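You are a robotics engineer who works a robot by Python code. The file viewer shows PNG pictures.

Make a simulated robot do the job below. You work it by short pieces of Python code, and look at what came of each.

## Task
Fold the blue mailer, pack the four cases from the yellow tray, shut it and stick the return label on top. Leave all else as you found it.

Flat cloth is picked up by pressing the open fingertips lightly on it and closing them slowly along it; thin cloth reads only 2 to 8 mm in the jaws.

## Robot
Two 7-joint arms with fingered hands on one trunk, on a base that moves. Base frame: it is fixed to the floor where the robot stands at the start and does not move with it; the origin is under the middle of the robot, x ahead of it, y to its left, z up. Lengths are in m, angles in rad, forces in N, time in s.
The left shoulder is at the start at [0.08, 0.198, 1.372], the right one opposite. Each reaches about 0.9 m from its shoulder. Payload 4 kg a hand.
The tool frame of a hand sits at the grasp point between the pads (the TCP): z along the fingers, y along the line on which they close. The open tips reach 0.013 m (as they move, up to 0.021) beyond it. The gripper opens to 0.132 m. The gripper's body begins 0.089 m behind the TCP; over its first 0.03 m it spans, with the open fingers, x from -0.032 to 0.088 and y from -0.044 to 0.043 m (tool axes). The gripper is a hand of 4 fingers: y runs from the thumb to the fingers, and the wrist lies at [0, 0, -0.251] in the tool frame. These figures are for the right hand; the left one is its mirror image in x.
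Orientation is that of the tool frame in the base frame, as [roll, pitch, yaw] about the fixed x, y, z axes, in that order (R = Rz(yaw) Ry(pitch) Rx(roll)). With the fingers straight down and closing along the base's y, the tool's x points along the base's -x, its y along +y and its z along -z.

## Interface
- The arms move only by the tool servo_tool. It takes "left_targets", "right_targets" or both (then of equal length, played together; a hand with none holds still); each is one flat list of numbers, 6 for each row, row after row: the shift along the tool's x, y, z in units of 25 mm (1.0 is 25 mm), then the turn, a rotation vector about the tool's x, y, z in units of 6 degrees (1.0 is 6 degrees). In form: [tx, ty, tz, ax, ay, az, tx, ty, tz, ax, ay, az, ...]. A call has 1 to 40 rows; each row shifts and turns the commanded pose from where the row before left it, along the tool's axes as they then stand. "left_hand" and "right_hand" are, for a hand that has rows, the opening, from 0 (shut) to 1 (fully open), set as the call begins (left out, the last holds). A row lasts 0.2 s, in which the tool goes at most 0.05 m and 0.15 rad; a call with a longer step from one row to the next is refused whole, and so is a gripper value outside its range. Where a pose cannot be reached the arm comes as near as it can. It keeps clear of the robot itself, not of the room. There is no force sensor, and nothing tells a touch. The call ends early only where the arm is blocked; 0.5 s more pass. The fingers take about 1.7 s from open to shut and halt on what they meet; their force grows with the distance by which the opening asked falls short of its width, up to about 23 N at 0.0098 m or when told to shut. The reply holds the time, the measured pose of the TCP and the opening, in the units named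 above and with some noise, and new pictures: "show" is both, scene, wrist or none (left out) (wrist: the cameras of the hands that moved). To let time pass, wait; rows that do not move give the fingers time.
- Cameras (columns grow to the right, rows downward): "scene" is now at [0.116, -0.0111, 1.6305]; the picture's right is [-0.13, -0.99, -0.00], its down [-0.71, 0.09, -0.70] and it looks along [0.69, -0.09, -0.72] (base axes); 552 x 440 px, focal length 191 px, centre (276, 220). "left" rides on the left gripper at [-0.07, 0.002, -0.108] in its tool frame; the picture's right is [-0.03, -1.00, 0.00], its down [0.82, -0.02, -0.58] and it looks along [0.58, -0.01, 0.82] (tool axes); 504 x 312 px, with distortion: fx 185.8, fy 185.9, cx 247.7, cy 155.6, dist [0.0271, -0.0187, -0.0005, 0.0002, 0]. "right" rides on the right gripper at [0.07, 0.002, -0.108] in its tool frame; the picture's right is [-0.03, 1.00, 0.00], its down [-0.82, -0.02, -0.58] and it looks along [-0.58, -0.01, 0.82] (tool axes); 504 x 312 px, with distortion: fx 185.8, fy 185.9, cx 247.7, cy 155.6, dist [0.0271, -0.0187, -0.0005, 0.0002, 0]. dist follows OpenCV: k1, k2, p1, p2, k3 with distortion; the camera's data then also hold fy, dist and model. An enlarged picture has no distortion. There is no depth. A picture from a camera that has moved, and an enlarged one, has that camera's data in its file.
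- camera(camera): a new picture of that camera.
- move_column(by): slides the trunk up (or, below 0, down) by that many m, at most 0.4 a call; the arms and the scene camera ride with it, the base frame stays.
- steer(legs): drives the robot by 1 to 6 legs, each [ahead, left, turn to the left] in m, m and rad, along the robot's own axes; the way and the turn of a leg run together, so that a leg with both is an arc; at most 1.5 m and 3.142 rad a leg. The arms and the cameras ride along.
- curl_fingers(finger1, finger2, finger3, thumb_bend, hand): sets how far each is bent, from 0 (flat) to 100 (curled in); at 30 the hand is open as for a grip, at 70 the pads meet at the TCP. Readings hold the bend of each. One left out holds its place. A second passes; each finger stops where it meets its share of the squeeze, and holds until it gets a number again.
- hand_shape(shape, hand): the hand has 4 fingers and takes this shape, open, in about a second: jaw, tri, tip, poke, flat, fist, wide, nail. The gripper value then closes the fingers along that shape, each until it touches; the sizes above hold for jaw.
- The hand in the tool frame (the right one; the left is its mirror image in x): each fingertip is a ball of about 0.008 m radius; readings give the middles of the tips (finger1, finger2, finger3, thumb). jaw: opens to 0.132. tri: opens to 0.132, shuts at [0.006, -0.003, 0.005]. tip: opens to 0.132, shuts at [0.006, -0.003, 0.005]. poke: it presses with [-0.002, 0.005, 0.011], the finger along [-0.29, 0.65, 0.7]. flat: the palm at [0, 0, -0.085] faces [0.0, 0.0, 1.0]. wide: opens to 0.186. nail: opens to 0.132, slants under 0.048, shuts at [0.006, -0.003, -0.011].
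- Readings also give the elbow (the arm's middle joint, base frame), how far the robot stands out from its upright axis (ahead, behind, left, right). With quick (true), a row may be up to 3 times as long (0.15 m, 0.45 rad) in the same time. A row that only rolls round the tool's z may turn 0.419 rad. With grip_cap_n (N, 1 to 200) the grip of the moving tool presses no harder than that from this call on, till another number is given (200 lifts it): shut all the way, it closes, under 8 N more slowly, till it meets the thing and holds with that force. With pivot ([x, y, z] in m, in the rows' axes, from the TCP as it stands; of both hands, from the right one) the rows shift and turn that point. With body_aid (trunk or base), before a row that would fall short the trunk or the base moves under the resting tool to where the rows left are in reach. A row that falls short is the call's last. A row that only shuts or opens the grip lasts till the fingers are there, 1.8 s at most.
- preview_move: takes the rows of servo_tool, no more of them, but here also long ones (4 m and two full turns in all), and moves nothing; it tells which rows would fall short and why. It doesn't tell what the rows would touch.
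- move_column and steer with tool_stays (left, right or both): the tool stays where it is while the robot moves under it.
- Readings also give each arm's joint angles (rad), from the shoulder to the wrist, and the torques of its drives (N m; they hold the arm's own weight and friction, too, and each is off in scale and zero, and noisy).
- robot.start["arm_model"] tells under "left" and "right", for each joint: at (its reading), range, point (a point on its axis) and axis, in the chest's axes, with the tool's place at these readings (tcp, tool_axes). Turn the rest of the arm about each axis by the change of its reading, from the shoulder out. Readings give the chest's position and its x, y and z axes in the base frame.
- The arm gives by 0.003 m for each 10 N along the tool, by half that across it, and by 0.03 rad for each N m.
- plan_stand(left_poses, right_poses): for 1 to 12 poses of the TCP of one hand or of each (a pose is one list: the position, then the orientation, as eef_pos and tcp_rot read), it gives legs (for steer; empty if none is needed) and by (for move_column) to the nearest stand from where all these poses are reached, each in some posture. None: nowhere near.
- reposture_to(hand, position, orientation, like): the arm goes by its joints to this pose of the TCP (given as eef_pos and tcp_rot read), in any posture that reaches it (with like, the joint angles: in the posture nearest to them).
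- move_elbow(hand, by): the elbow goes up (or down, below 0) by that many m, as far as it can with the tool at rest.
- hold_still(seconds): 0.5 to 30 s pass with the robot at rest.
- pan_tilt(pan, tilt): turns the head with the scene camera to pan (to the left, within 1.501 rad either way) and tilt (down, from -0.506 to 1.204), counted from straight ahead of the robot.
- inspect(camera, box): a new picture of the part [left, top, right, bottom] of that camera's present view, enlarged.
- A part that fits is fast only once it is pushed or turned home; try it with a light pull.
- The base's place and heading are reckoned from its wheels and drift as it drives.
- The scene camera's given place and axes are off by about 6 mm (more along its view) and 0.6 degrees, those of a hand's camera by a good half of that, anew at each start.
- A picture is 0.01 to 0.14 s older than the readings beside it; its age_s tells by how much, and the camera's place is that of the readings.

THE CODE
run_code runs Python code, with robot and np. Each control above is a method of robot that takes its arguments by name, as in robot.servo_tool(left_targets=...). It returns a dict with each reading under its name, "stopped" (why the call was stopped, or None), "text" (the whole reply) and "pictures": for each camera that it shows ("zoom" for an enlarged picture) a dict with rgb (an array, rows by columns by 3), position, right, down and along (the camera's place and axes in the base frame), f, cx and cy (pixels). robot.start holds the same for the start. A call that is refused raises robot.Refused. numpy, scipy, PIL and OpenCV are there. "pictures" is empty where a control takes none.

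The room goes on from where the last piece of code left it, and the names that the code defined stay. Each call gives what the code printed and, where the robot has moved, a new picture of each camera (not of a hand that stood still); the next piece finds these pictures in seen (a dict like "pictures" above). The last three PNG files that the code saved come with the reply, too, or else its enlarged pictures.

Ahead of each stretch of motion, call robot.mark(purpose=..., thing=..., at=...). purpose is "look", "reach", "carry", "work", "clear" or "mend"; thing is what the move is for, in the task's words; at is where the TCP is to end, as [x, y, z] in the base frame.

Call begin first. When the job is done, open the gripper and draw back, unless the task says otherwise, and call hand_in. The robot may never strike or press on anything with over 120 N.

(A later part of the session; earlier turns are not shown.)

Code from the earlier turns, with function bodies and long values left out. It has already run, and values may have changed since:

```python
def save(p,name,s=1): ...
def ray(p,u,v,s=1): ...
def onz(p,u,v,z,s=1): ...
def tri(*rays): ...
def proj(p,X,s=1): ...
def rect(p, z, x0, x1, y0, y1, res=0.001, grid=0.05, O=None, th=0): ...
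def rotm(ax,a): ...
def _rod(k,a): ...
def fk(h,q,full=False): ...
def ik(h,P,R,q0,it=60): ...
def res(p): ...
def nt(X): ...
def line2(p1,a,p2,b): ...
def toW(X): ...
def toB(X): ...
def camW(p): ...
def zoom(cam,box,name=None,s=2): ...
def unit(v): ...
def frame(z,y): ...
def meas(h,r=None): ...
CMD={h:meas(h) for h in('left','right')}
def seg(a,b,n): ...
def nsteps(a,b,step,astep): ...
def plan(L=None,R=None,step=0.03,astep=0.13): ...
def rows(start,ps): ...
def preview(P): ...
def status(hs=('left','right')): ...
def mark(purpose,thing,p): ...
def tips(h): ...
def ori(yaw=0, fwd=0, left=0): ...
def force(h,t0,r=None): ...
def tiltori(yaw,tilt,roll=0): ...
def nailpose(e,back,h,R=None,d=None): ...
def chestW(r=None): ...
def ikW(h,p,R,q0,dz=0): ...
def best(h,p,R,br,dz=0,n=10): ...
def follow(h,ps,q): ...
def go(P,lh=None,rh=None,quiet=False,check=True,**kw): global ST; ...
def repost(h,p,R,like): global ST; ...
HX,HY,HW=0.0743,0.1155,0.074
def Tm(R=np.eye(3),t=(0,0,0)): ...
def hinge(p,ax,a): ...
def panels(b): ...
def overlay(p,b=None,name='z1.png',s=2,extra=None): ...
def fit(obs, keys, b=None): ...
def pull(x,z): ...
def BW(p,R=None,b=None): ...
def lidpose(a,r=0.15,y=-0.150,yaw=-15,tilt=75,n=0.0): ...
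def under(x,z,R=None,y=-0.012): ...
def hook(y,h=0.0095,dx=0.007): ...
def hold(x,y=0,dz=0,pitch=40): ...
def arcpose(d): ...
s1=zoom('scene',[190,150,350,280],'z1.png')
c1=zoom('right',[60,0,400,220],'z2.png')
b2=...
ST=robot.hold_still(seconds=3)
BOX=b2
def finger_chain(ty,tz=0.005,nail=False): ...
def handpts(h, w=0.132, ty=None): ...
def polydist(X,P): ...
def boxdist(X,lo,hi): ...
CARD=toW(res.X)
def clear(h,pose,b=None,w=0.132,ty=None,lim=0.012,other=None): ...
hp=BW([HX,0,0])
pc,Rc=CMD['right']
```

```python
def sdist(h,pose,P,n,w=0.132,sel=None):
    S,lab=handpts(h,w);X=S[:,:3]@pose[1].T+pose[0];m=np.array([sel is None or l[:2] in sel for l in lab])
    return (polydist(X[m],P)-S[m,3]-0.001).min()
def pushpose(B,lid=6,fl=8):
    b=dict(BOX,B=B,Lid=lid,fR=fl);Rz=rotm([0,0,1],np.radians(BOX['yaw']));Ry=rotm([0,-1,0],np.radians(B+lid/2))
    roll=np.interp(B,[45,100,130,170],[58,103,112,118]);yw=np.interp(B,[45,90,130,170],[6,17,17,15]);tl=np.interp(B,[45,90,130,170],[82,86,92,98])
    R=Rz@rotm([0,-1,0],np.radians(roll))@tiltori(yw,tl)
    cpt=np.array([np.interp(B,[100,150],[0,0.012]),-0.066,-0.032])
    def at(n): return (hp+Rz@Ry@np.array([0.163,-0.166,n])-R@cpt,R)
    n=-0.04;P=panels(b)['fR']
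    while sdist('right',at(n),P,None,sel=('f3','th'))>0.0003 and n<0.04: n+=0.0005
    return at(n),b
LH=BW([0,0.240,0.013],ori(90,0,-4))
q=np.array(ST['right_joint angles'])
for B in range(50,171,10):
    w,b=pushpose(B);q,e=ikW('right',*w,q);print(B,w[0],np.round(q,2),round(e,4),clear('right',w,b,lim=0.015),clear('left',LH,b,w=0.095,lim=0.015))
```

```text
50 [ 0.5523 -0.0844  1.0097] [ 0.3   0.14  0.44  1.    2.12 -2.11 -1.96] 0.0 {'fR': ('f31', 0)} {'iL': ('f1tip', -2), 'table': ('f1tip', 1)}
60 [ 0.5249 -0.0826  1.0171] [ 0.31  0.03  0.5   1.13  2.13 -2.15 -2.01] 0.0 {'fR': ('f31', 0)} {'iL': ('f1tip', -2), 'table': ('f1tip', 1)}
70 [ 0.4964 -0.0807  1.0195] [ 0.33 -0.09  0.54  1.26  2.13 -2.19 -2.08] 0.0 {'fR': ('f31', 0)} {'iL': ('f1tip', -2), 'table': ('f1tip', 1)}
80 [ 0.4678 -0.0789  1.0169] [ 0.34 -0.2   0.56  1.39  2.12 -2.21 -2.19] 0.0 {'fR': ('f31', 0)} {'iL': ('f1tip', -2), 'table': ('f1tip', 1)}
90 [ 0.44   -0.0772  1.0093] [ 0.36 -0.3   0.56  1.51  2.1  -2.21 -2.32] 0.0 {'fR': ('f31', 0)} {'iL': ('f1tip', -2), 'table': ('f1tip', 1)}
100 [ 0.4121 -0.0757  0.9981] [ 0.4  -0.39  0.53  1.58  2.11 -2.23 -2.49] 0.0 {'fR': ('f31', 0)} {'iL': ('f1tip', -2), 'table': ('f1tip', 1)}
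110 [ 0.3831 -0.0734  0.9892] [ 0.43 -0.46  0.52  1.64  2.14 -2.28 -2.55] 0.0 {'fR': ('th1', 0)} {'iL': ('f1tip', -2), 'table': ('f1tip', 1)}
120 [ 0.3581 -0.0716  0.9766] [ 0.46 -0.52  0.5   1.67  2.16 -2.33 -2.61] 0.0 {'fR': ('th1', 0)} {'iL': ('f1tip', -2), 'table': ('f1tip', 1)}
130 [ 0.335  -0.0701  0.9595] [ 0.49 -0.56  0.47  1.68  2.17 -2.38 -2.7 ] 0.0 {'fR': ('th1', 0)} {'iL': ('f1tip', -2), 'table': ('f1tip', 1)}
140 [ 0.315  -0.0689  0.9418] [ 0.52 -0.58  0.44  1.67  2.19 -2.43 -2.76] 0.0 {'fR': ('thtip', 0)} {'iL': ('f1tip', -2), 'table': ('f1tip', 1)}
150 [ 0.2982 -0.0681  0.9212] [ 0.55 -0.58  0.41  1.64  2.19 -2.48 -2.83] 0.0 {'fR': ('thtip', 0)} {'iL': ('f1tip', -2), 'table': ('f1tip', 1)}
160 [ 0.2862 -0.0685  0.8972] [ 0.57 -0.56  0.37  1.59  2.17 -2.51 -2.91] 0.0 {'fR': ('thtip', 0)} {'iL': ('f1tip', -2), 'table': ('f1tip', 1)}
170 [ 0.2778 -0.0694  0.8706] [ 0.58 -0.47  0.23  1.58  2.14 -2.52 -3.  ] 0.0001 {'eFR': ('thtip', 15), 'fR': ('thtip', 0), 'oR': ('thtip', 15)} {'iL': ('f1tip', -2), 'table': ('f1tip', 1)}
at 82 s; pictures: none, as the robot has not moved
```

```python
LH=BW([0,0.238,0.013],ori(90,0,-2));pl=CMD['left'][0]
Lp=[(pl+[0,0.01,0.03],CMD['left'][1]),BW([-0.005,0.15,0.06],ori(130,15,0)),(LH[0]+[0,0,0.018],LH[1]),(LH[0]+[0,0,0.003],LH[1])]
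P=plan(L=Lp,step=[0.018,0.03,0.03,0.008],astep=0.145)
print([clear('left',w,lim=0.008) for w in P['left'][::2]])
mark('reach','blue mailer',LH[0]);go(P,lh=0.72);tau0=np.array(ST['left_joint torques'])
go(plan(L=[(LH[0]+[0,0,-0.008],LH[1])],step=0.004));print(tips('left'),force('left',tau0))
s1=zoom('scene',[170,150,350,290]);overlay(s1)
```

```text
[{}, {}, {}, {}, {}, {}, {}, {}, {'iL': ('f1tip', 3), 'table': ('f1tip', 4)}]
left pos [0.4699 0.2913 0.8784] err mm [1.7 0.3 0.4] rot err deg [ 0.  -0.2 -0.1] w 0.0936 q [0.253, -0.094, 0.602, 1.37, 2.26, 2.41, -1.269] tau [-1.13, 8.89, 9.98, 6.14, 0.14, 0.21, 0.17]
left pos [0.4713 0.2921 0.8757] err mm [3.  1.1 8.7] rot err deg [ 0.7 -0.1 -0. ] w 0.0941 q [0.246, -0.08, 0.59, 1.358, 2.26, 2.396, -1.257] tau [-0.88, 0.64, 1.55, 0.4, 0.48, 0.24, 0.18]
[[0.4175 0.3167 0.8712]
 [0.4132 0.2807 0.871 ]
 [0.5245 0.2683 0.872 ]
 [0.5292 0.3043 0.8706]] [-1.4142  1.4382 21.1077]
at 87 s; pictures: scene, left, z1.png
```

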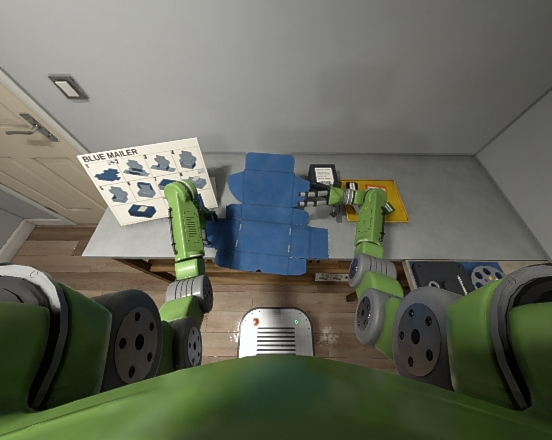

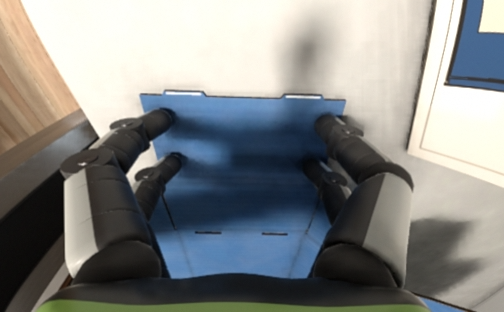

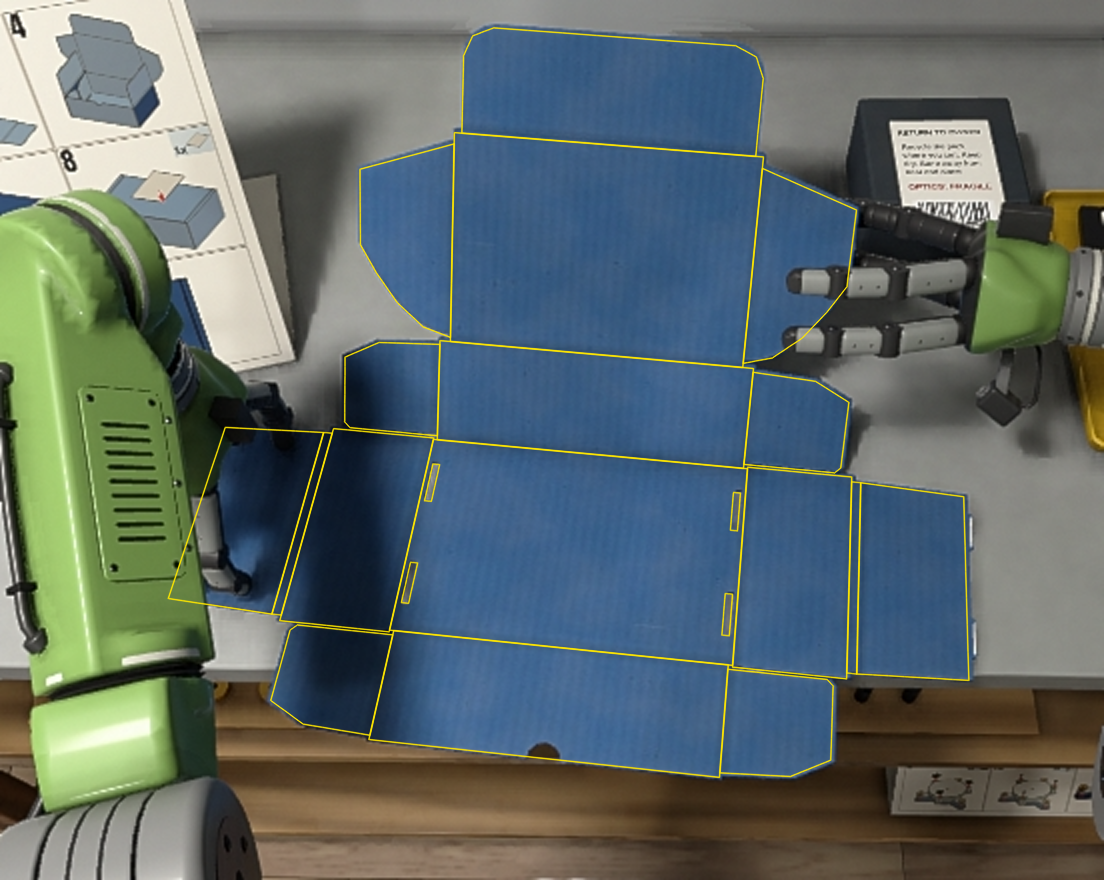

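```python
def pushpose(B,lid=6,fl=8):
    b=dict(BOX,B=B,Lid=lid,fR=fl);Rz=rotm([0,0,1],np.radians(BOX['yaw']));Ry=rotm([0,-1,0],np.radians(B+lid/2))
    roll=np.interp(B,[45,100,130,170],[58,103,112,114]);yw=np.interp(B,[45,90,130,170],[6,17,19,21]);tl=np.interp(B,[45,90,130,170],[82,86,88,90])
    R=Rz@rotm([0,-1,0],np.radians(roll))@tiltori(yw,tl)
    cpt=np.array([np.interp(B,[100,150],[0,0.014]),-0.066,-0.032])
    def at(n): return (hp+Rz@Ry@np.array([0.163,np.interp(B,[45,130],[-0.168,-0.164]),n])-R@cpt,R)
    n=-0.04;P=panels(b)['fR']
    while sdist('right',at(n),P,None,sel=('f3','th'))>0.0003 and n<0.04: n+=0.0005
    return at(n),b
PP={B:pushpose(B) for B in range(50,171,5)}
q=np.array(ST['right_joint angles'])
for B in range(50,171,20):
    w,b=PP[B];q,e=ikW('right',*w,q);th=w[0]+w[1]@np.array([0.018,-0.074,0.005])
    print(B,np.round(q,2),clear('right',w,b,lim=0.012),((th-hp)@rotm([0,0,1],np.radians(BOX['yaw']))@rotm([0,-1,0],np.radians(B+3))).round(3))
mark('work','blue mailer back wall',PP[170][0][0])
go(plan(R=[PP[B][0] for B in range(50,136,5)],step=0.02))
s1=zoom('scene',[170,170,350,310],'z1.png');c1=zoom('right',[60,0,400,220],'z2.png')
```

```text
50 [ 0.3   0.13  0.45  1.01  2.12 -2.11 -1.94] {'fR': ('f31', 0)} [ 0.143 -0.135 -0.026]
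70 [ 0.33 -0.1   0.55  1.27  2.14 -2.19 -2.07] {'fR': ('f31', 0)} [ 0.139 -0.135 -0.024]
90 [ 0.36 -0.31  0.57  1.51  2.1  -2.21 -2.32] {'fR': ('f31', 0)} [ 0.136 -0.136 -0.02 ]
110 [ 0.42 -0.49  0.52  1.67  2.08 -2.2  -2.58] {'fR': ('th1', 0)} [ 0.136 -0.135 -0.014]
130 [ 0.48 -0.61  0.46  1.75  2.06 -2.22 -2.8 ] {'fR': ('th1', 0)} [ 0.14  -0.132 -0.009]
150 [ 0.54 -0.67  0.39  1.74  2.03 -2.24 -2.95] {'fR': ('thtip', 0)} [ 0.145 -0.131 -0.006]
170 [ 0.59 -0.44 -0.05  1.88  2.02 -2.31 -3.  ] {'fR': ('thtip', 0)} [ 0.147 -0.131 -0.006]
right pos [ 0.3265 -0.0612  0.9507] err mm [-1.2  1.2  0.1] rot err deg [0.2 0.  0.3] w 0.1318 q [0.49, -0.625, 0.419, 1.773, 2.066, -2.236, -2.827] tau [-0.31, 0.48, 4.03, 5.56, 0.57, 0.54, -0.12]
at 91 s; pictures: scene, right, z1.png, z2.png
```

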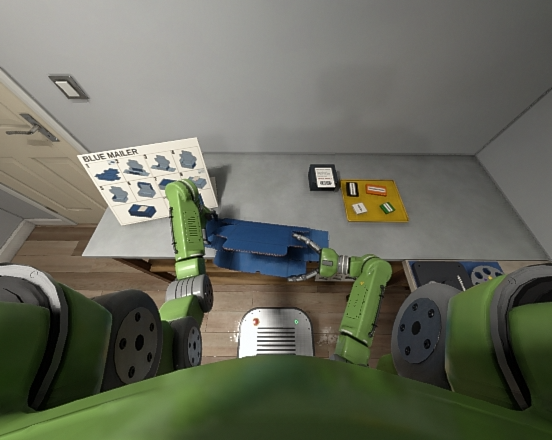

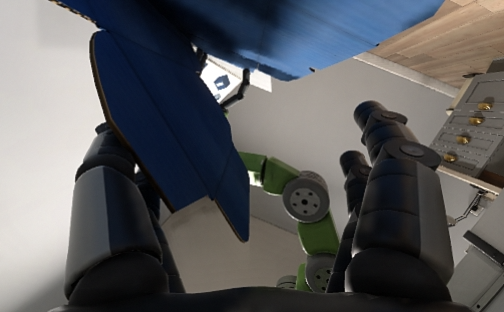

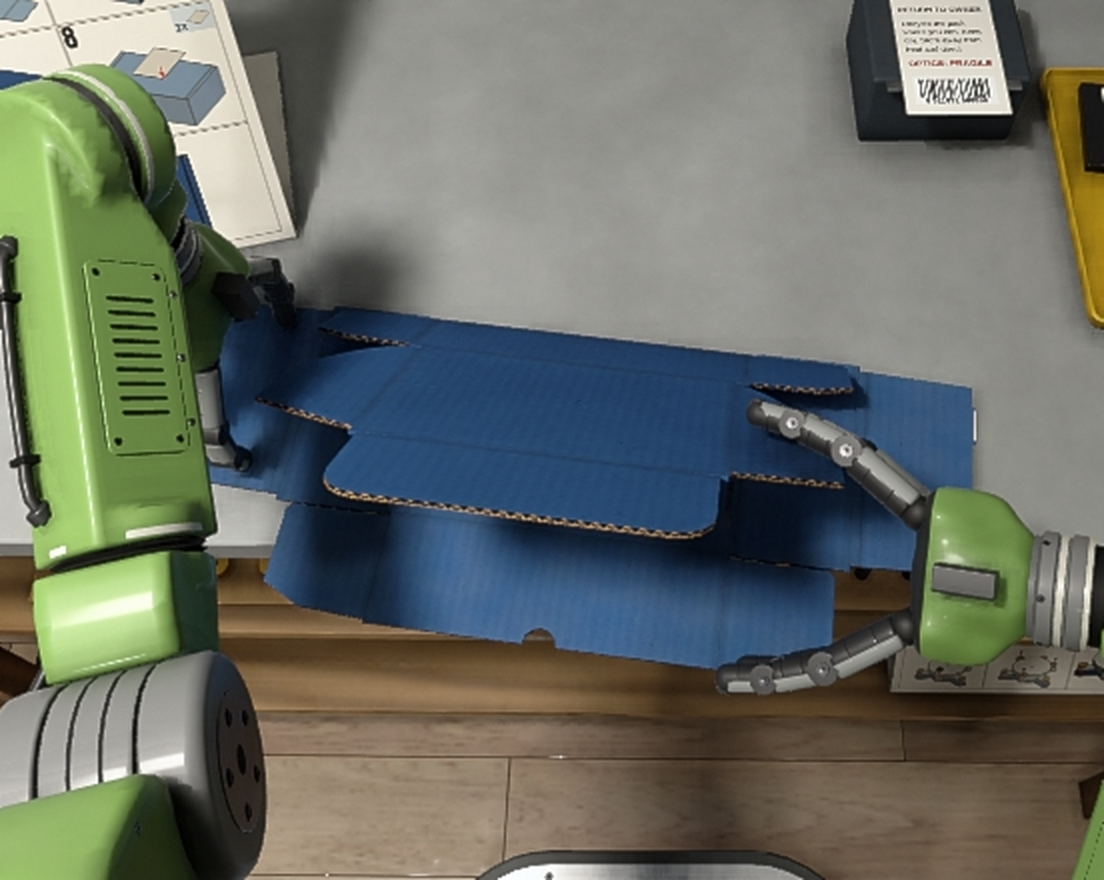

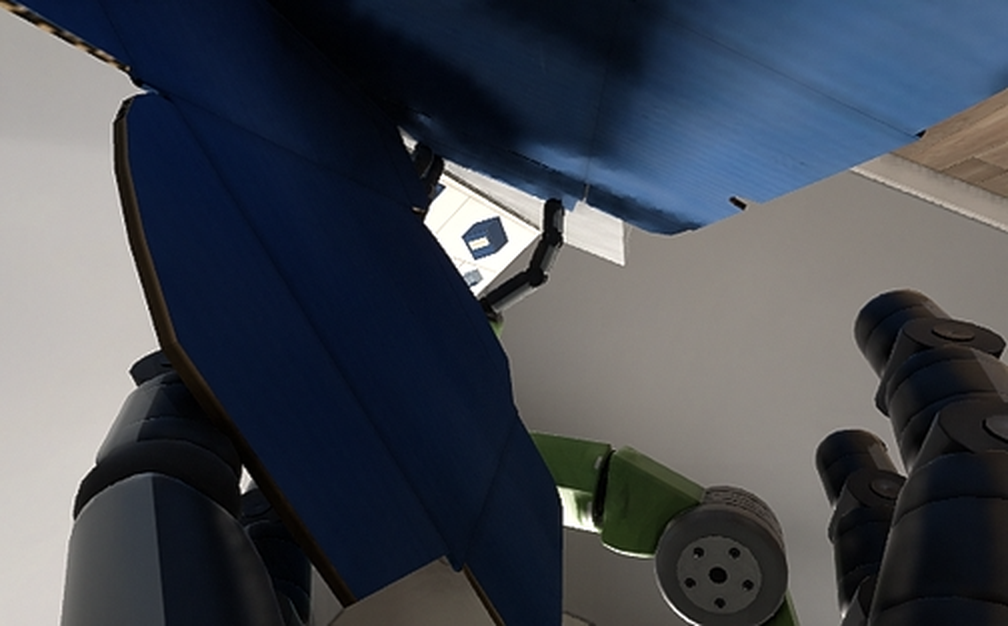

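```python
def pushpose2(B,lid=4,fl=5):
    b=dict(BOX,B=B,Lid=lid,fR=fl);Rz=rotm([0,0,1],np.radians(BOX['yaw']));Ry=rotm([0,-1,0],np.radians(B+lid/2))
    roll=np.interp(B,[135,175],[112,106]);yw=np.interp(B,[135,175],[19,21]);tl=np.interp(B,[135,175],[88,90])
    R=Rz@rotm([0,-1,0],np.radians(roll))@tiltori(yw,tl)
    cpt=np.array([np.interp(B,[100,150],[0,0.014]),-0.066,-0.032])
    def at(n): return (hp+Rz@Ry@np.array([0.163,-0.164,n])-R@cpt,R)
    n=-0.04;P=panels(b)['fR']
    while sdist('right',at(n),P,None,sel=('f3','th'))>0.0003 and n<0.04: n+=0.0005
    return at(n),b
P2={B:pushpose2(B) for B in(142,148,154,160,165,170,174)}
for B,(w,b) in P2.items(): print(B,w[0],clear('right',w,b,lim=0.012))
go(plan(R=[w for w,b in P2.values()],step=0.02))
s1=zoom('scene',[170,170,350,310],'z1.png');c1=zoom('right',[0,0,400,260],'z2.png');c2=zoom('left',[130,150,380,310],'z3.png')
```

```text
142 [ 0.317  -0.0606  0.9433] {'fR': ('th1', 0)}
148 [ 0.3058 -0.0592  0.932 ] {'fR': ('thtip', 0)}
154 [ 0.2972 -0.0583  0.9204] {'fR': ('thtip', 0)}
160 [ 0.29   -0.0579  0.9078] {'fR': ('thtip', 0)}
165 [ 0.2851 -0.0576  0.8971] {'fR': ('thtip', 0)}
170 [ 0.2809 -0.0574  0.8856] {'fR': ('thtip', 0)}
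174 [ 0.2782 -0.0573  0.8765] {'eFR': ('thtip', 8), 'fR': ('thtip', 0), 'oR': ('thtip', 8), 'table': ('thtip', 11)}
Traceback (most recent call last):
  File "code61", line 12, in <module>
    go(plan(R=[w for w,b in P2.values()],step=0.02))
    ~~^^^^^^^^^^^^^^^^^^^^^^^^^^^^^^^^^^^^^^^^^^^^^^
  File "code25", line 8, in go
    if 'every row is in reach' not in t: raise RuntimeError(t[:600])
                                         ^^^^^^^^^^^^^^^^^^^^^^^^^^^
RuntimeError: right hand would fall short: row 4 (row 4: the arm would meet the robot's body; short by 0.013 m and 0.017 rad; the last pose is in reach with the trunk moved by 0.05 m; with body_aid the robot looks for a place from which the rows are in reach)
right fingertips at the last pose, as now bent (base frame): [[0.512, -0.163, 0.838], [0.502, -0.15, 0.87], [0.644, -0.143, 0.911], [0.654, -0.156, 0.878]]
at 91 s; pictures: scene
```

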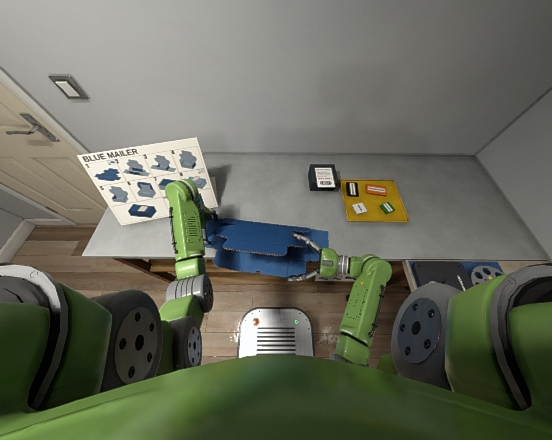

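```python
def pushpose2(B,lid=4,fl=5):
    b=dict(BOX,B=B,Lid=lid,fR=fl);Rz=rotm([0,0,1],np.radians(BOX['yaw']));Ry=rotm([0,-1,0],np.radians(B+lid/2))
    f=np.interp(B,[135,165],[0,1])
    R=Rz@rotm([0,0,1],np.radians(16*f))@rotm([0,-1,0],np.radians(112-22*f))@tiltori(19+9*f,88)
    cpt=np.array([0.018,-0.0745,0.005])
    def at(n): return (hp+Rz@Ry@np.array([0.143+0.008*f,-0.132,n])-R@cpt,R)
    n=-0.04;P=panels(b)['fR']
    while sdist('right',at(n),P,None,sel=('f3','th'))>0.0003 and n<0.04: n+=0.0005
    return at(n),b
P2={B:pushpose2(B) for B in(142,148,154,160,165,170,174)}
for B,(w,b) in P2.items(): print(B,w[0],clear('right',w,b,lim=0.015))
preview(plan(R=[w for w,b in P2.values()],step=0.02))
```

```text
142 [ 0.3129 -0.0648  0.9481] {'fR': ('thtip', 0)}
148 [ 0.3022 -0.0674  0.9423] {'fR': ('thtip', 0)}
154 [ 0.2934 -0.0702  0.9353] {'fR': ('thtip', 0)}
160 [ 0.2865 -0.0729  0.9273] {'fR': ('thtip', 0)}
165 [ 0.2821 -0.0753  0.9193] {'fR': ('thtip', 0)}
170 [ 0.2792 -0.0749  0.9065] {'fR': ('thtip', 0)}
174 [ 0.2776 -0.0748  0.896 ] {'floor': ('thtip', 15), 'eFR': ('thtip', 8), 'fR': ('thtip', 0), 'oR': ('thtip', 8), 'table': ('thtip', 11)}
7 rows: every row is in reach
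right fingertips at the last pose, as now bent (base frame): [[0.511, -0.201, 0.876], [0.505, -0.185, 0.908], [0.647, -0.141, 0.91], [0.653, -0.158, 0.878]]
at 91 s; pictures: scene
```

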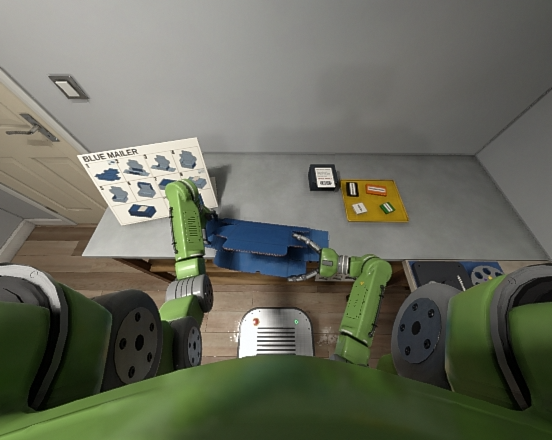

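```python
go(plan(R=[w for w,b in P2.values()],step=0.02));print(tips('right'))
s1=zoom('scene',[170,170,350,310],'z1.png');c1=zoom('right',[0,0,400,260],'z2.png');c2=zoom('left',[130,150,380,310],'z3.png')
```

```text
right pos [ 0.2767 -0.076   0.8998] err mm [-0.9 -1.2  3.8] rot err deg [ 0.3 -2.2 -0.1] w 0.1317 q [0.429, -0.604, 0.607, 1.522, 2.159, -2.712, -2.358] tau [-0.43, -1.55, 2.61, 2.76, -1.46, -0.69, 0.67]
[[ 0.2048 -0.09    0.8776]
 [ 0.2011 -0.073   0.9096]
 [ 0.3472 -0.0537  0.9174]
 [ 0.3491 -0.0683  0.8876]]
at 93 s; pictures: scene, right, z1.png, z2.png, z3.png
```

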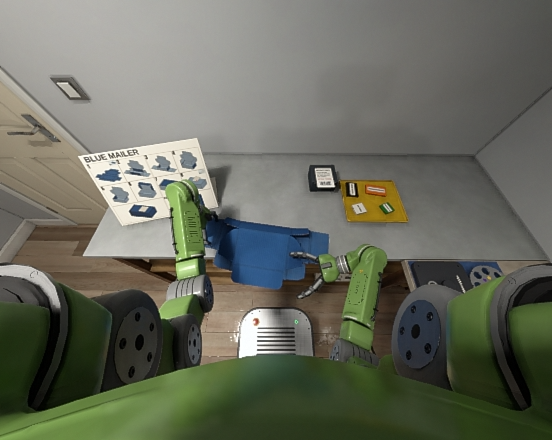

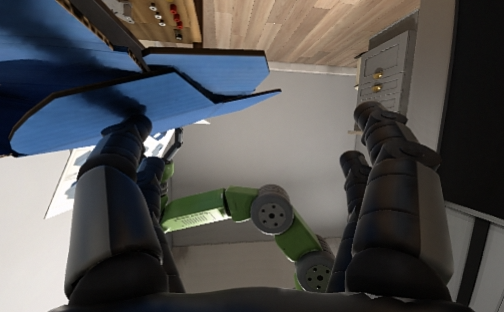

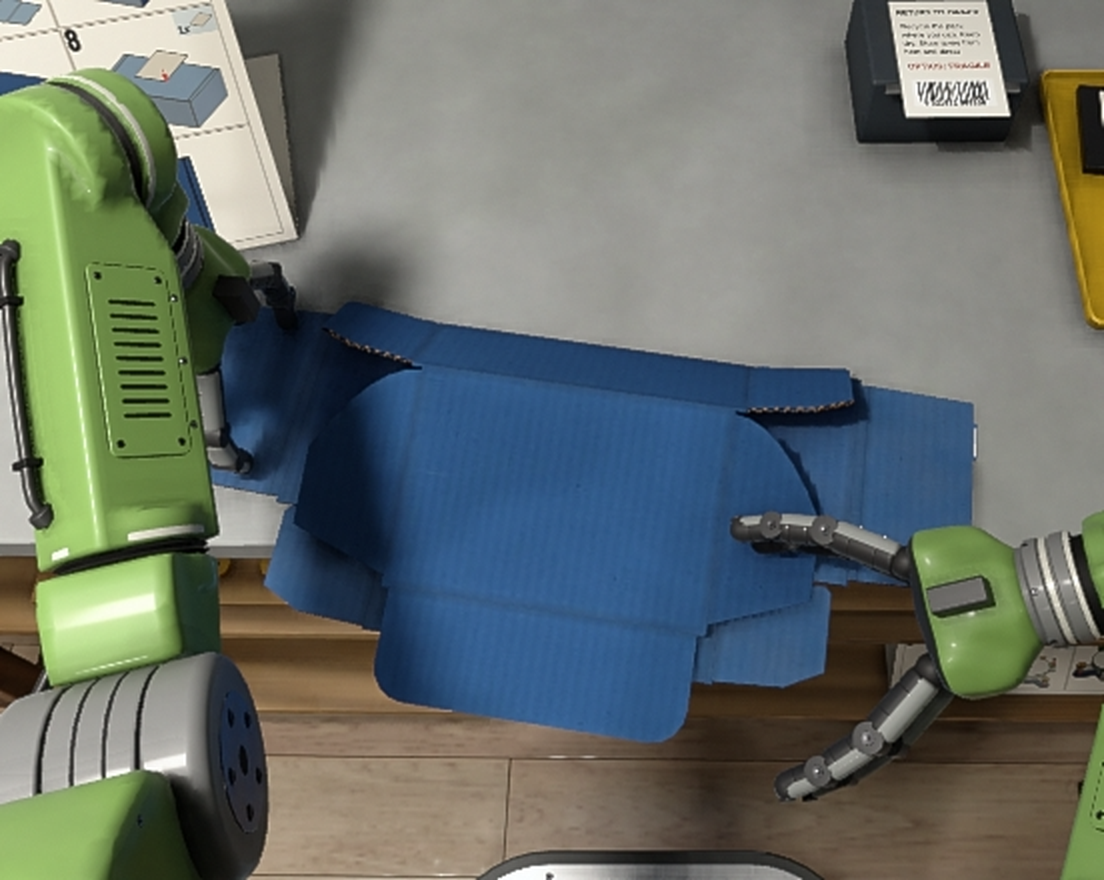

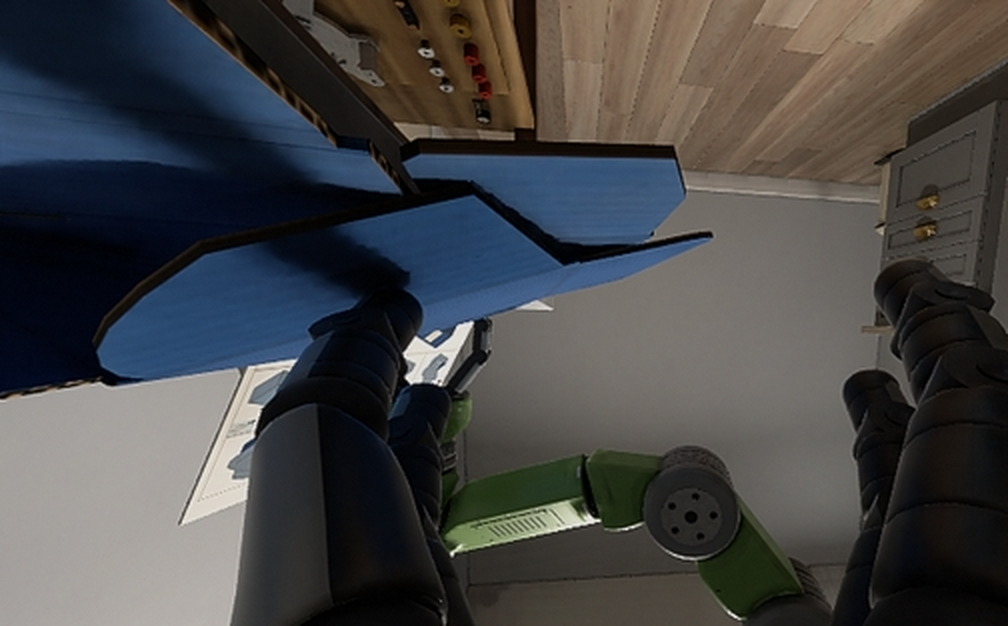

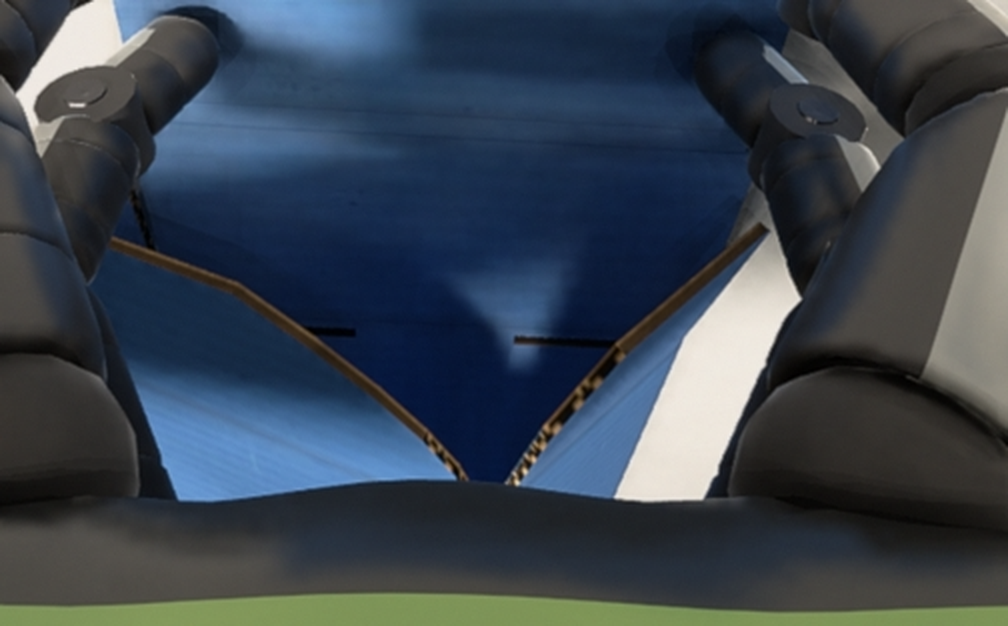

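```python
b2=fit([(s1,'Lid',1,708,637),(s1,'Lid',2,381,589),(s1,'fL',5,294,523),(s1,'B',1,745,411),(s1,'B',2,413,367),(s1,'B',0,752,366),(s1,'B',3,437,323),(s1,'eBL',3,323,330),(s1,'eBR',3,854,401),(s1,'iR',2,973,404),(s1,'eFR',3,824,671),(s1,'eFL',3,265,586),(c1,'fR',5,476,194),(c1,'fR',4,204,252),(c1,'eFR',3,677,158),(c1,'Lid',1,572,262),(c2,'eBL',3,622,350),(c2,'eBL',2,766,230),(c2,'fL',4,236,290)],['x','y','z','yaw','pitch','B','Lid','fR','F','eBL'],dict(BOX,B=135,Lid=55))
overlay(s1,b2)
```

```text
{'x': 0.429, 'y': 0.0535, 'z': 0.8613, 'yaw': -8.5411, 'pitch': 4.1745, 'B': 136.4635, 'Lid': 59.2994, 'fR': 14.0795, 'F': 0.5951, 'eBL': -6.2109} res mm [-1.9 -3.2  2.6 -2.6  1.4  1.8  0.1 -2.  -1.  -2.1 -2.1 -0.9  3.9  1.5 -0.6  0.6 -3.   6.2 -1.3 -1.7 -1.  -0.8  4.2  1.6 -1.1 -1.   2.   0.4 -1.1
  1.5  3.   0.1  0.1  0.8  0.  -0.3  0.1  1.6]
at 93 s; pictures: z1.png
```

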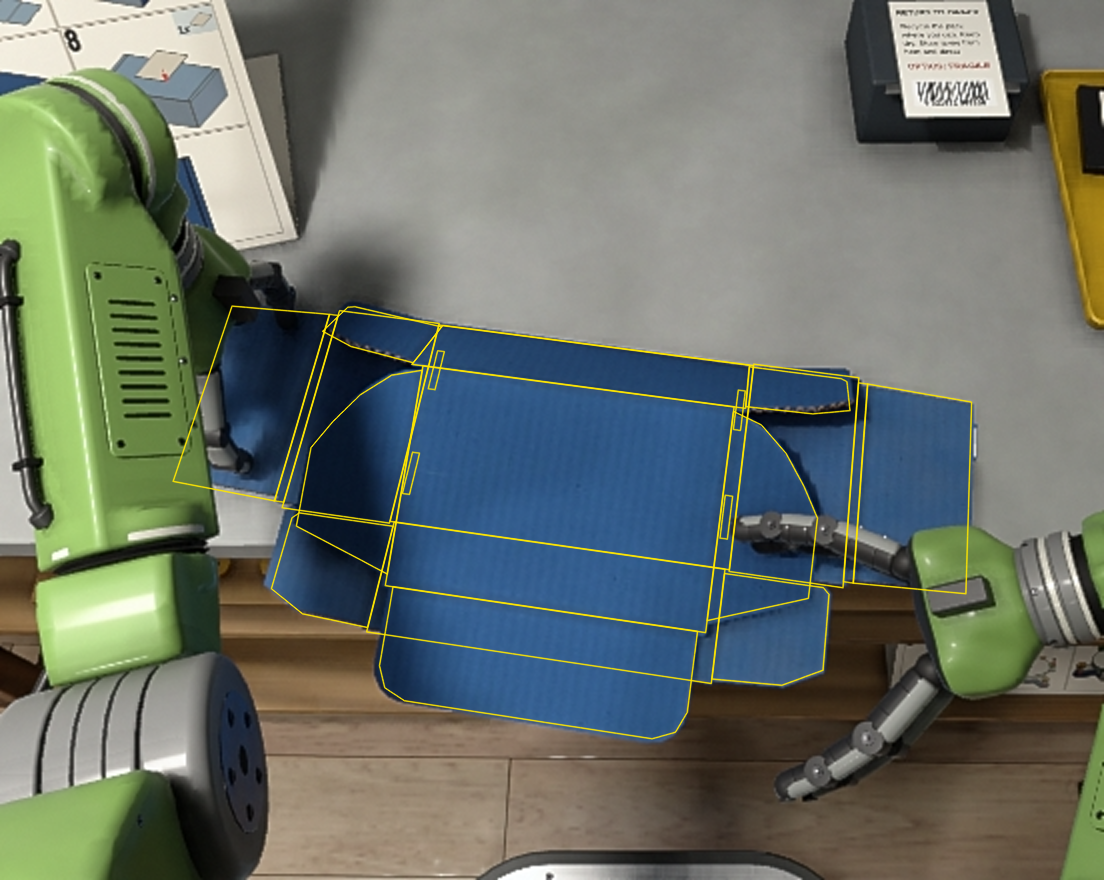

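```python
b3=fit([(s1,'Lid',1,731,477),(s1,'Lid',2,349,431),(s1,'fL',5,256,400),(s1,'fR',5,843,486),(s1,'B',1,750,386),(s1,'B',2,404,344),(s1,'B',0,749,356),(s1,'B',3,432,321),(s1,'eBL',3,319,328),(s1,'eBR',3,852,390),(s1,'iR',2,972,387),(s1,'eFR',3,833,642),(s1,'eFL',3,264,583)],['x','y','yaw','B','Lid','fR'],dict(BOX,B=130,Lid=5))
print(ST['left_joint torques'],meas('left')[0]-CMD['left'][0])
```

```text
{'x': 0.4357, 'y': 0.0539, 'yaw': -7.086, 'B': 132.4981, 'Lid': 4.9534, 'fR': 10.5853} res mm [-1.9 -1.2  1.3  0.9  1.5  0.3 -2.  -0.7 -3.4 -2.   5.5  2.2 -2.7 -0.3  6.1  1.6  1.6  1.6 -3.  -2.2 -4.9 -0.2 -3.   4.9  4.5 -0.8]
[-1.09, 0.96, 1.92, 0.79, 0.81, 0.61, 0.33] [ 0.0004 -0.      0.0106]
at 93 s; pictures: none, as the robot has not moved
```

```python
mark('work','blue mailer back wall',P2[148][0][0])
go(plan(R=[P2[B][0] for B in(165,154,148)],step=0.02),quiet=True)
ST=robot.hold_still(seconds=8)
s0=zoom('scene',[170,170,350,310],'z3.png')
mark('clear','blue mailer back wall',PP[75][0][0])
go(plan(R=[P2[142][0]]+[PP[B][0] for B in range(135,74,-10)],step=0.03))
s1=zoom('scene',[170,150,350,290],'z1.png');c1=zoom('right',[60,0,400,220],'z2.png')
```

```text
right pos [ 0.4812 -0.0791  1.021 ] err mm [-0.5  1.2  2.1] rot err deg [ 0.1 -0.   0.3] w 0.1319 q [0.332, -0.164, 0.59, 1.299, 2.133, -2.204, -2.138] tau [-0.06, 11.56, 7.92, 6.24, 0.68, 0.86, -0.19]
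at 106 s; pictures: scene, right, z3.png, z1.png, z2.png
```

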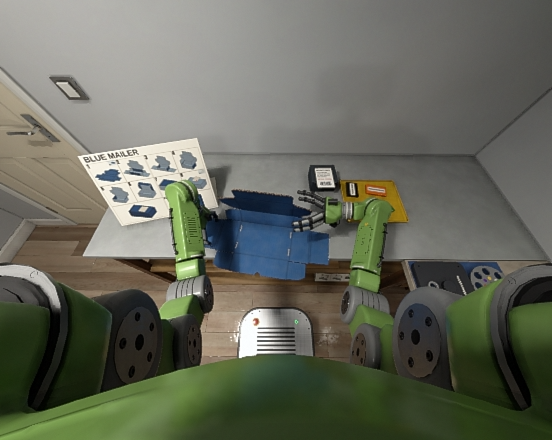

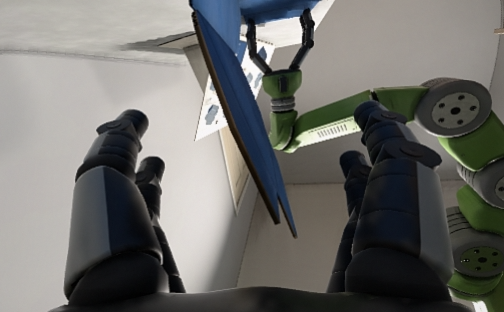

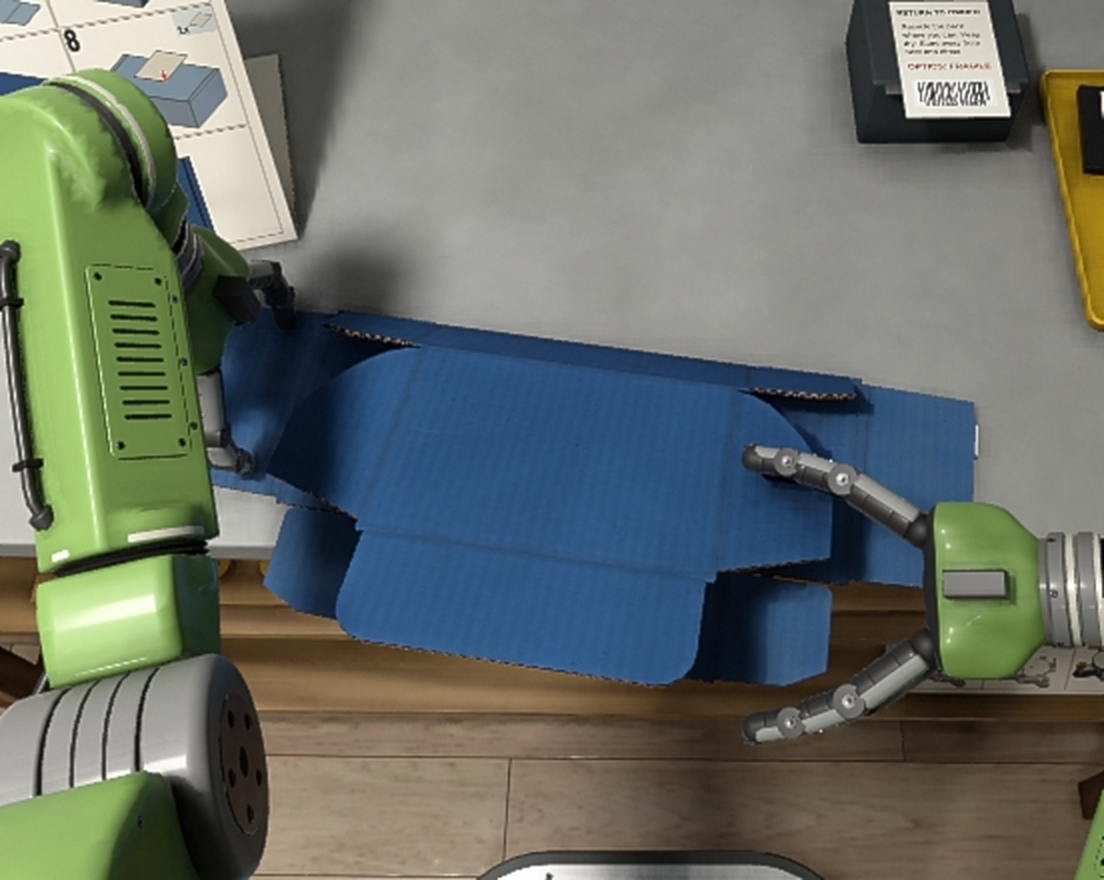

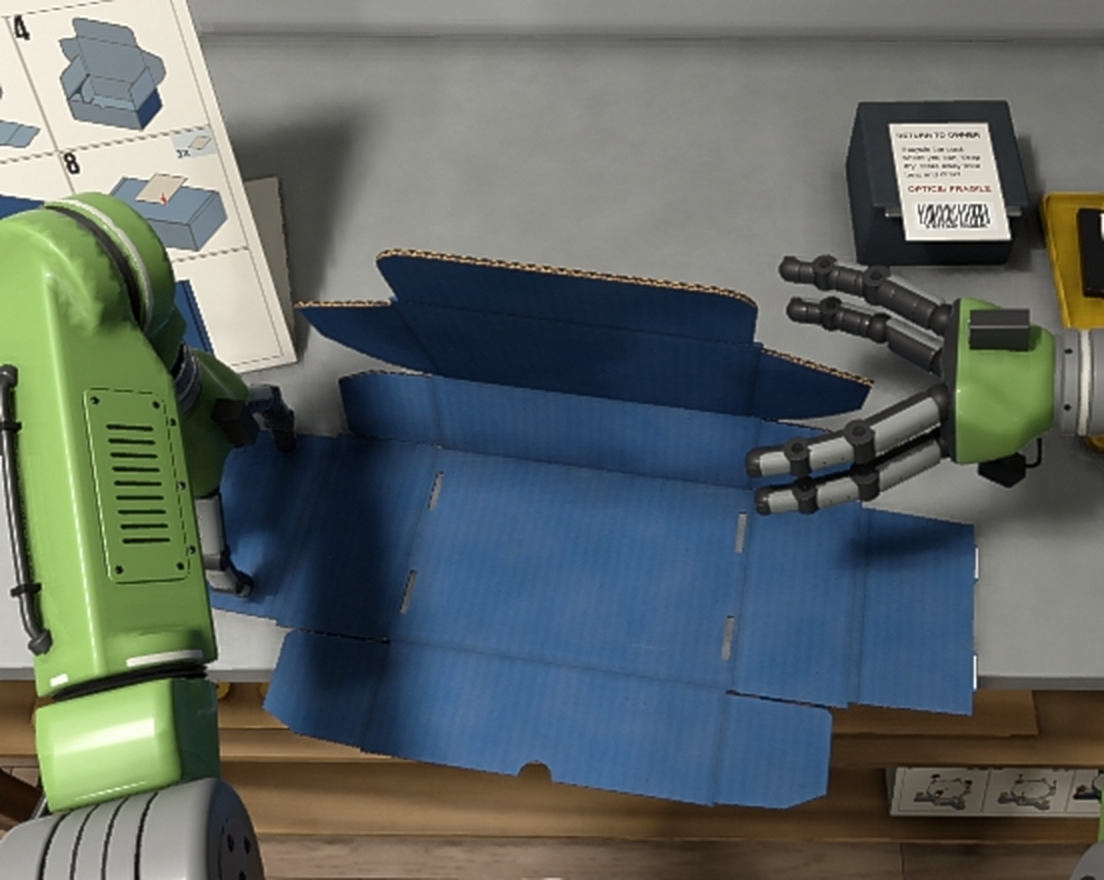

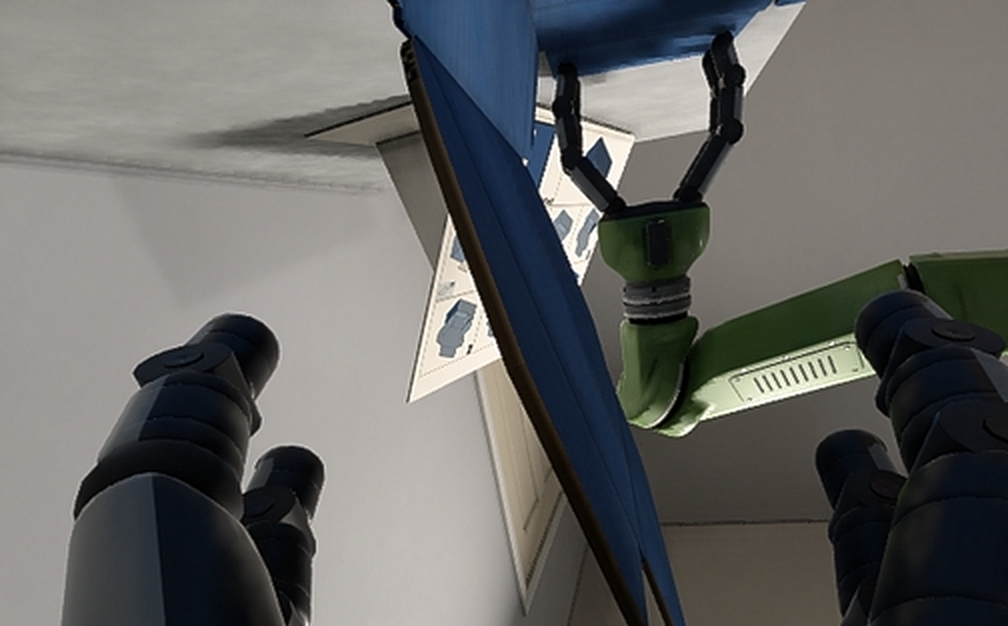

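```python
b2=fit([(s1,'Lid',1,762,344),(s1,'Lid',2,394,302),(s1,'fL',5,295,306),(s1,'fR',5,873,385),(s1,'B',1,757,417),(s1,'B',2,431,375),(s1,'B',3,443,447),(s1,'eBL',3,339,381),(s1,'iR',2,974,526),(s1,'iR',1,971,714),(s1,'eFR',3,826,793),(s1,'eFL',3,262,707),(s1,'floor',0,729,692),(s1,'floor',3,388,641),(c1,'fR',4,511,372),(c1,'B',1,413,37)],['x','y','yaw','B','Lid','fR'],dict(BOX,B=70,Lid=30))
overlay(s1,b2);BOX=b2
b3=fit([(s0,'Lid',1,716,581),(s0,'Lid',2,356,528),(s0,'fL',5,268,471),(s0,'fR',5,830,557),(s0,'B',1,749,391),(s0,'B',2,410,344),(s0,'eBL',3,322,324),(s0,'eBR',3,856,397)],['B','Lid','fR'],dict(BOX,B=130,Lid=25))
```

```text
{'x': 0.43, 'y': 0.0532, 'yaw': -8.7143, 'B': 77.1145, 'Lid': 27.9764, 'fR': 3.3039} res mm [-1.5  1.  -2.1 -0.9  0.7 -0.2 -1.9 -1.1  1.9  1.7  1.8  1.9  0.8  2.1  0.7  2.2 -2.3  1.2 -2.2  0.6 -1.1 -1.8  3.2 -0.7  0.4 -1.5 -0.2 -0.7  0.5
 -0.7 -2.1 -2.5]
{'B': 128.7339, 'Lid': 37.6928, 'fR': 3.7319} res mm [-2.  -0.7  0.8 -0.1  0.   0.5 -1.4 -0.6 -0.6 -1.4  3.1  0.2  1.9  2.  -2.9  0. ]
at 106 s; pictures: z1.png
```

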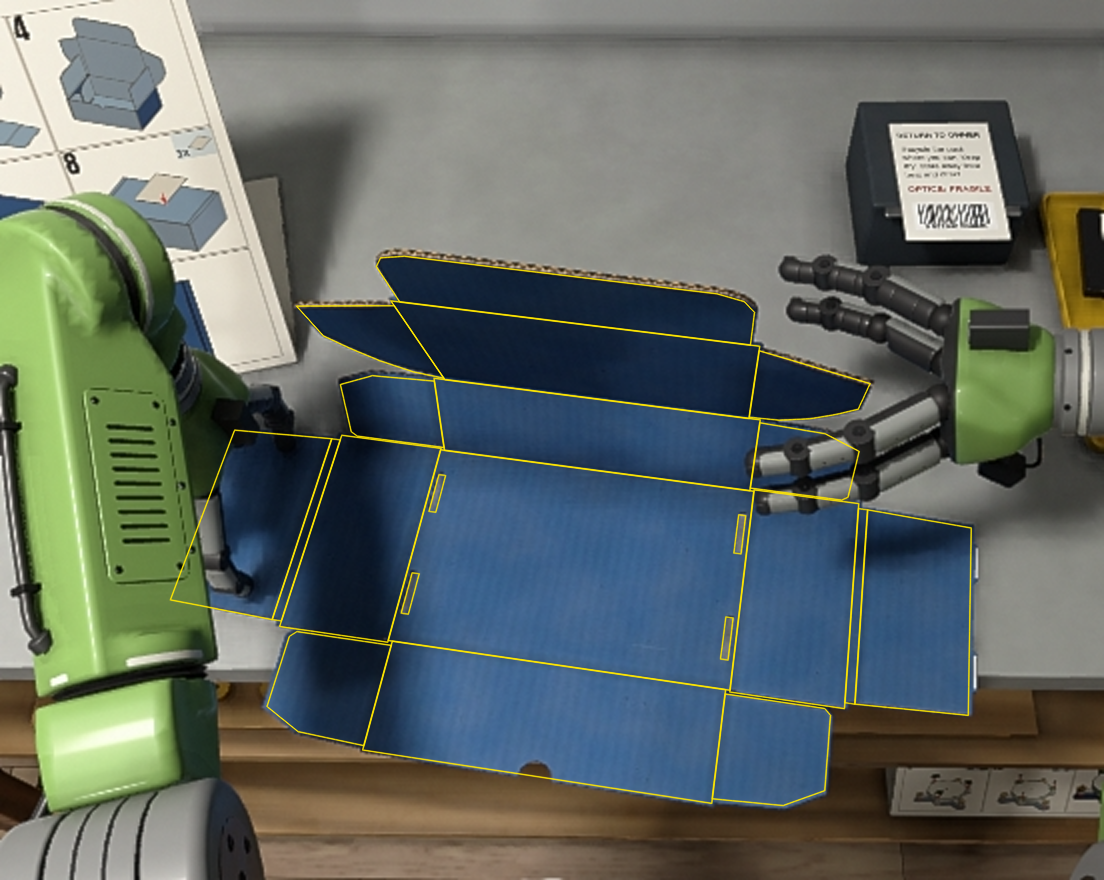

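```python
def flappose(B,Lid,rl=0.088,y=-0.152,n=-0.001,yaw=10,tilt=88):
    Ry=rotm([0,-1,0],np.radians(B));Rl=rotm([0,-1,0],np.radians(B+Lid))
    return BW(np.array([HX,0,0])+Ry@np.array([HW,0,0])+Rl@np.array([rl,y,n]),Rl@tiltori(yaw,tilt))
g0=flappose(77,28,n=0.001)
print(clear('right',g0,w=0.05),clear('right',flappose(86,-15),dict(BOX,B=86,Lid=-15),w=0.05))
mark('reach','blue mailer lid',g0[0])
go(plan(R=[g0],step=0.012,astep=0.1),rh=0.3,quiet=True)
go({'right':[g0]},rh=0.0,grip_cap_n=16);print(ST['right_fingertips'])
mark('work','blue mailer lid',flappose(86,-15)[0])
go(plan(R=[flappose(77+9*f,28-43*f) for f in np.linspace(0,1,9)[1:]]));print(ST['right_fingertips'])
s1=zoom('scene',[170,150,350,290]);overlay(s1,dict(BOX,B=86,Lid=-15));c1=zoom('right',[60,0,400,220],'z2.png')
```

```text
{} {}
right pos [ 0.474  -0.1065  1.0182] err mm [ 0.6  0.7 -0.6] rot err deg [-0.   0.1  0.1] w 0.0 q [0.424, -0.168, 0.517, 1.33, 2.222, -2.227, -2.539] tau [0.26, 11.35, 7.7, 5.67, 0.78, 0.76, -0.05]
[[0.0188, 0.0054, 0.0051], [-0.0177, 0.0057, 0.0051], [-0.0185, -0.0082, 0.0061], [0.0185, -0.0087, 0.0052]]
right pos [ 0.5156 -0.1133  1.0197] err mm [0.9 0.3 1. ] rot err deg [ 0.2 -0.6  0.3] w 0.0 q [0.382, 0.047, 0.532, 1.038, 2.257, -2.318, -1.965] tau [-1.23, 11.94, 7.27, 4.84, 0.06, 0.07, 0.17]
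[[0.0183, 0.0038, 0.0051], [-0.0182, 0.0068, 0.0063], [-0.0182, -0.005, 0.0049], [0.0185, -0.0093, 0.005]]
at 112 s; pictures: scene, right, z1.png, z2.png
```

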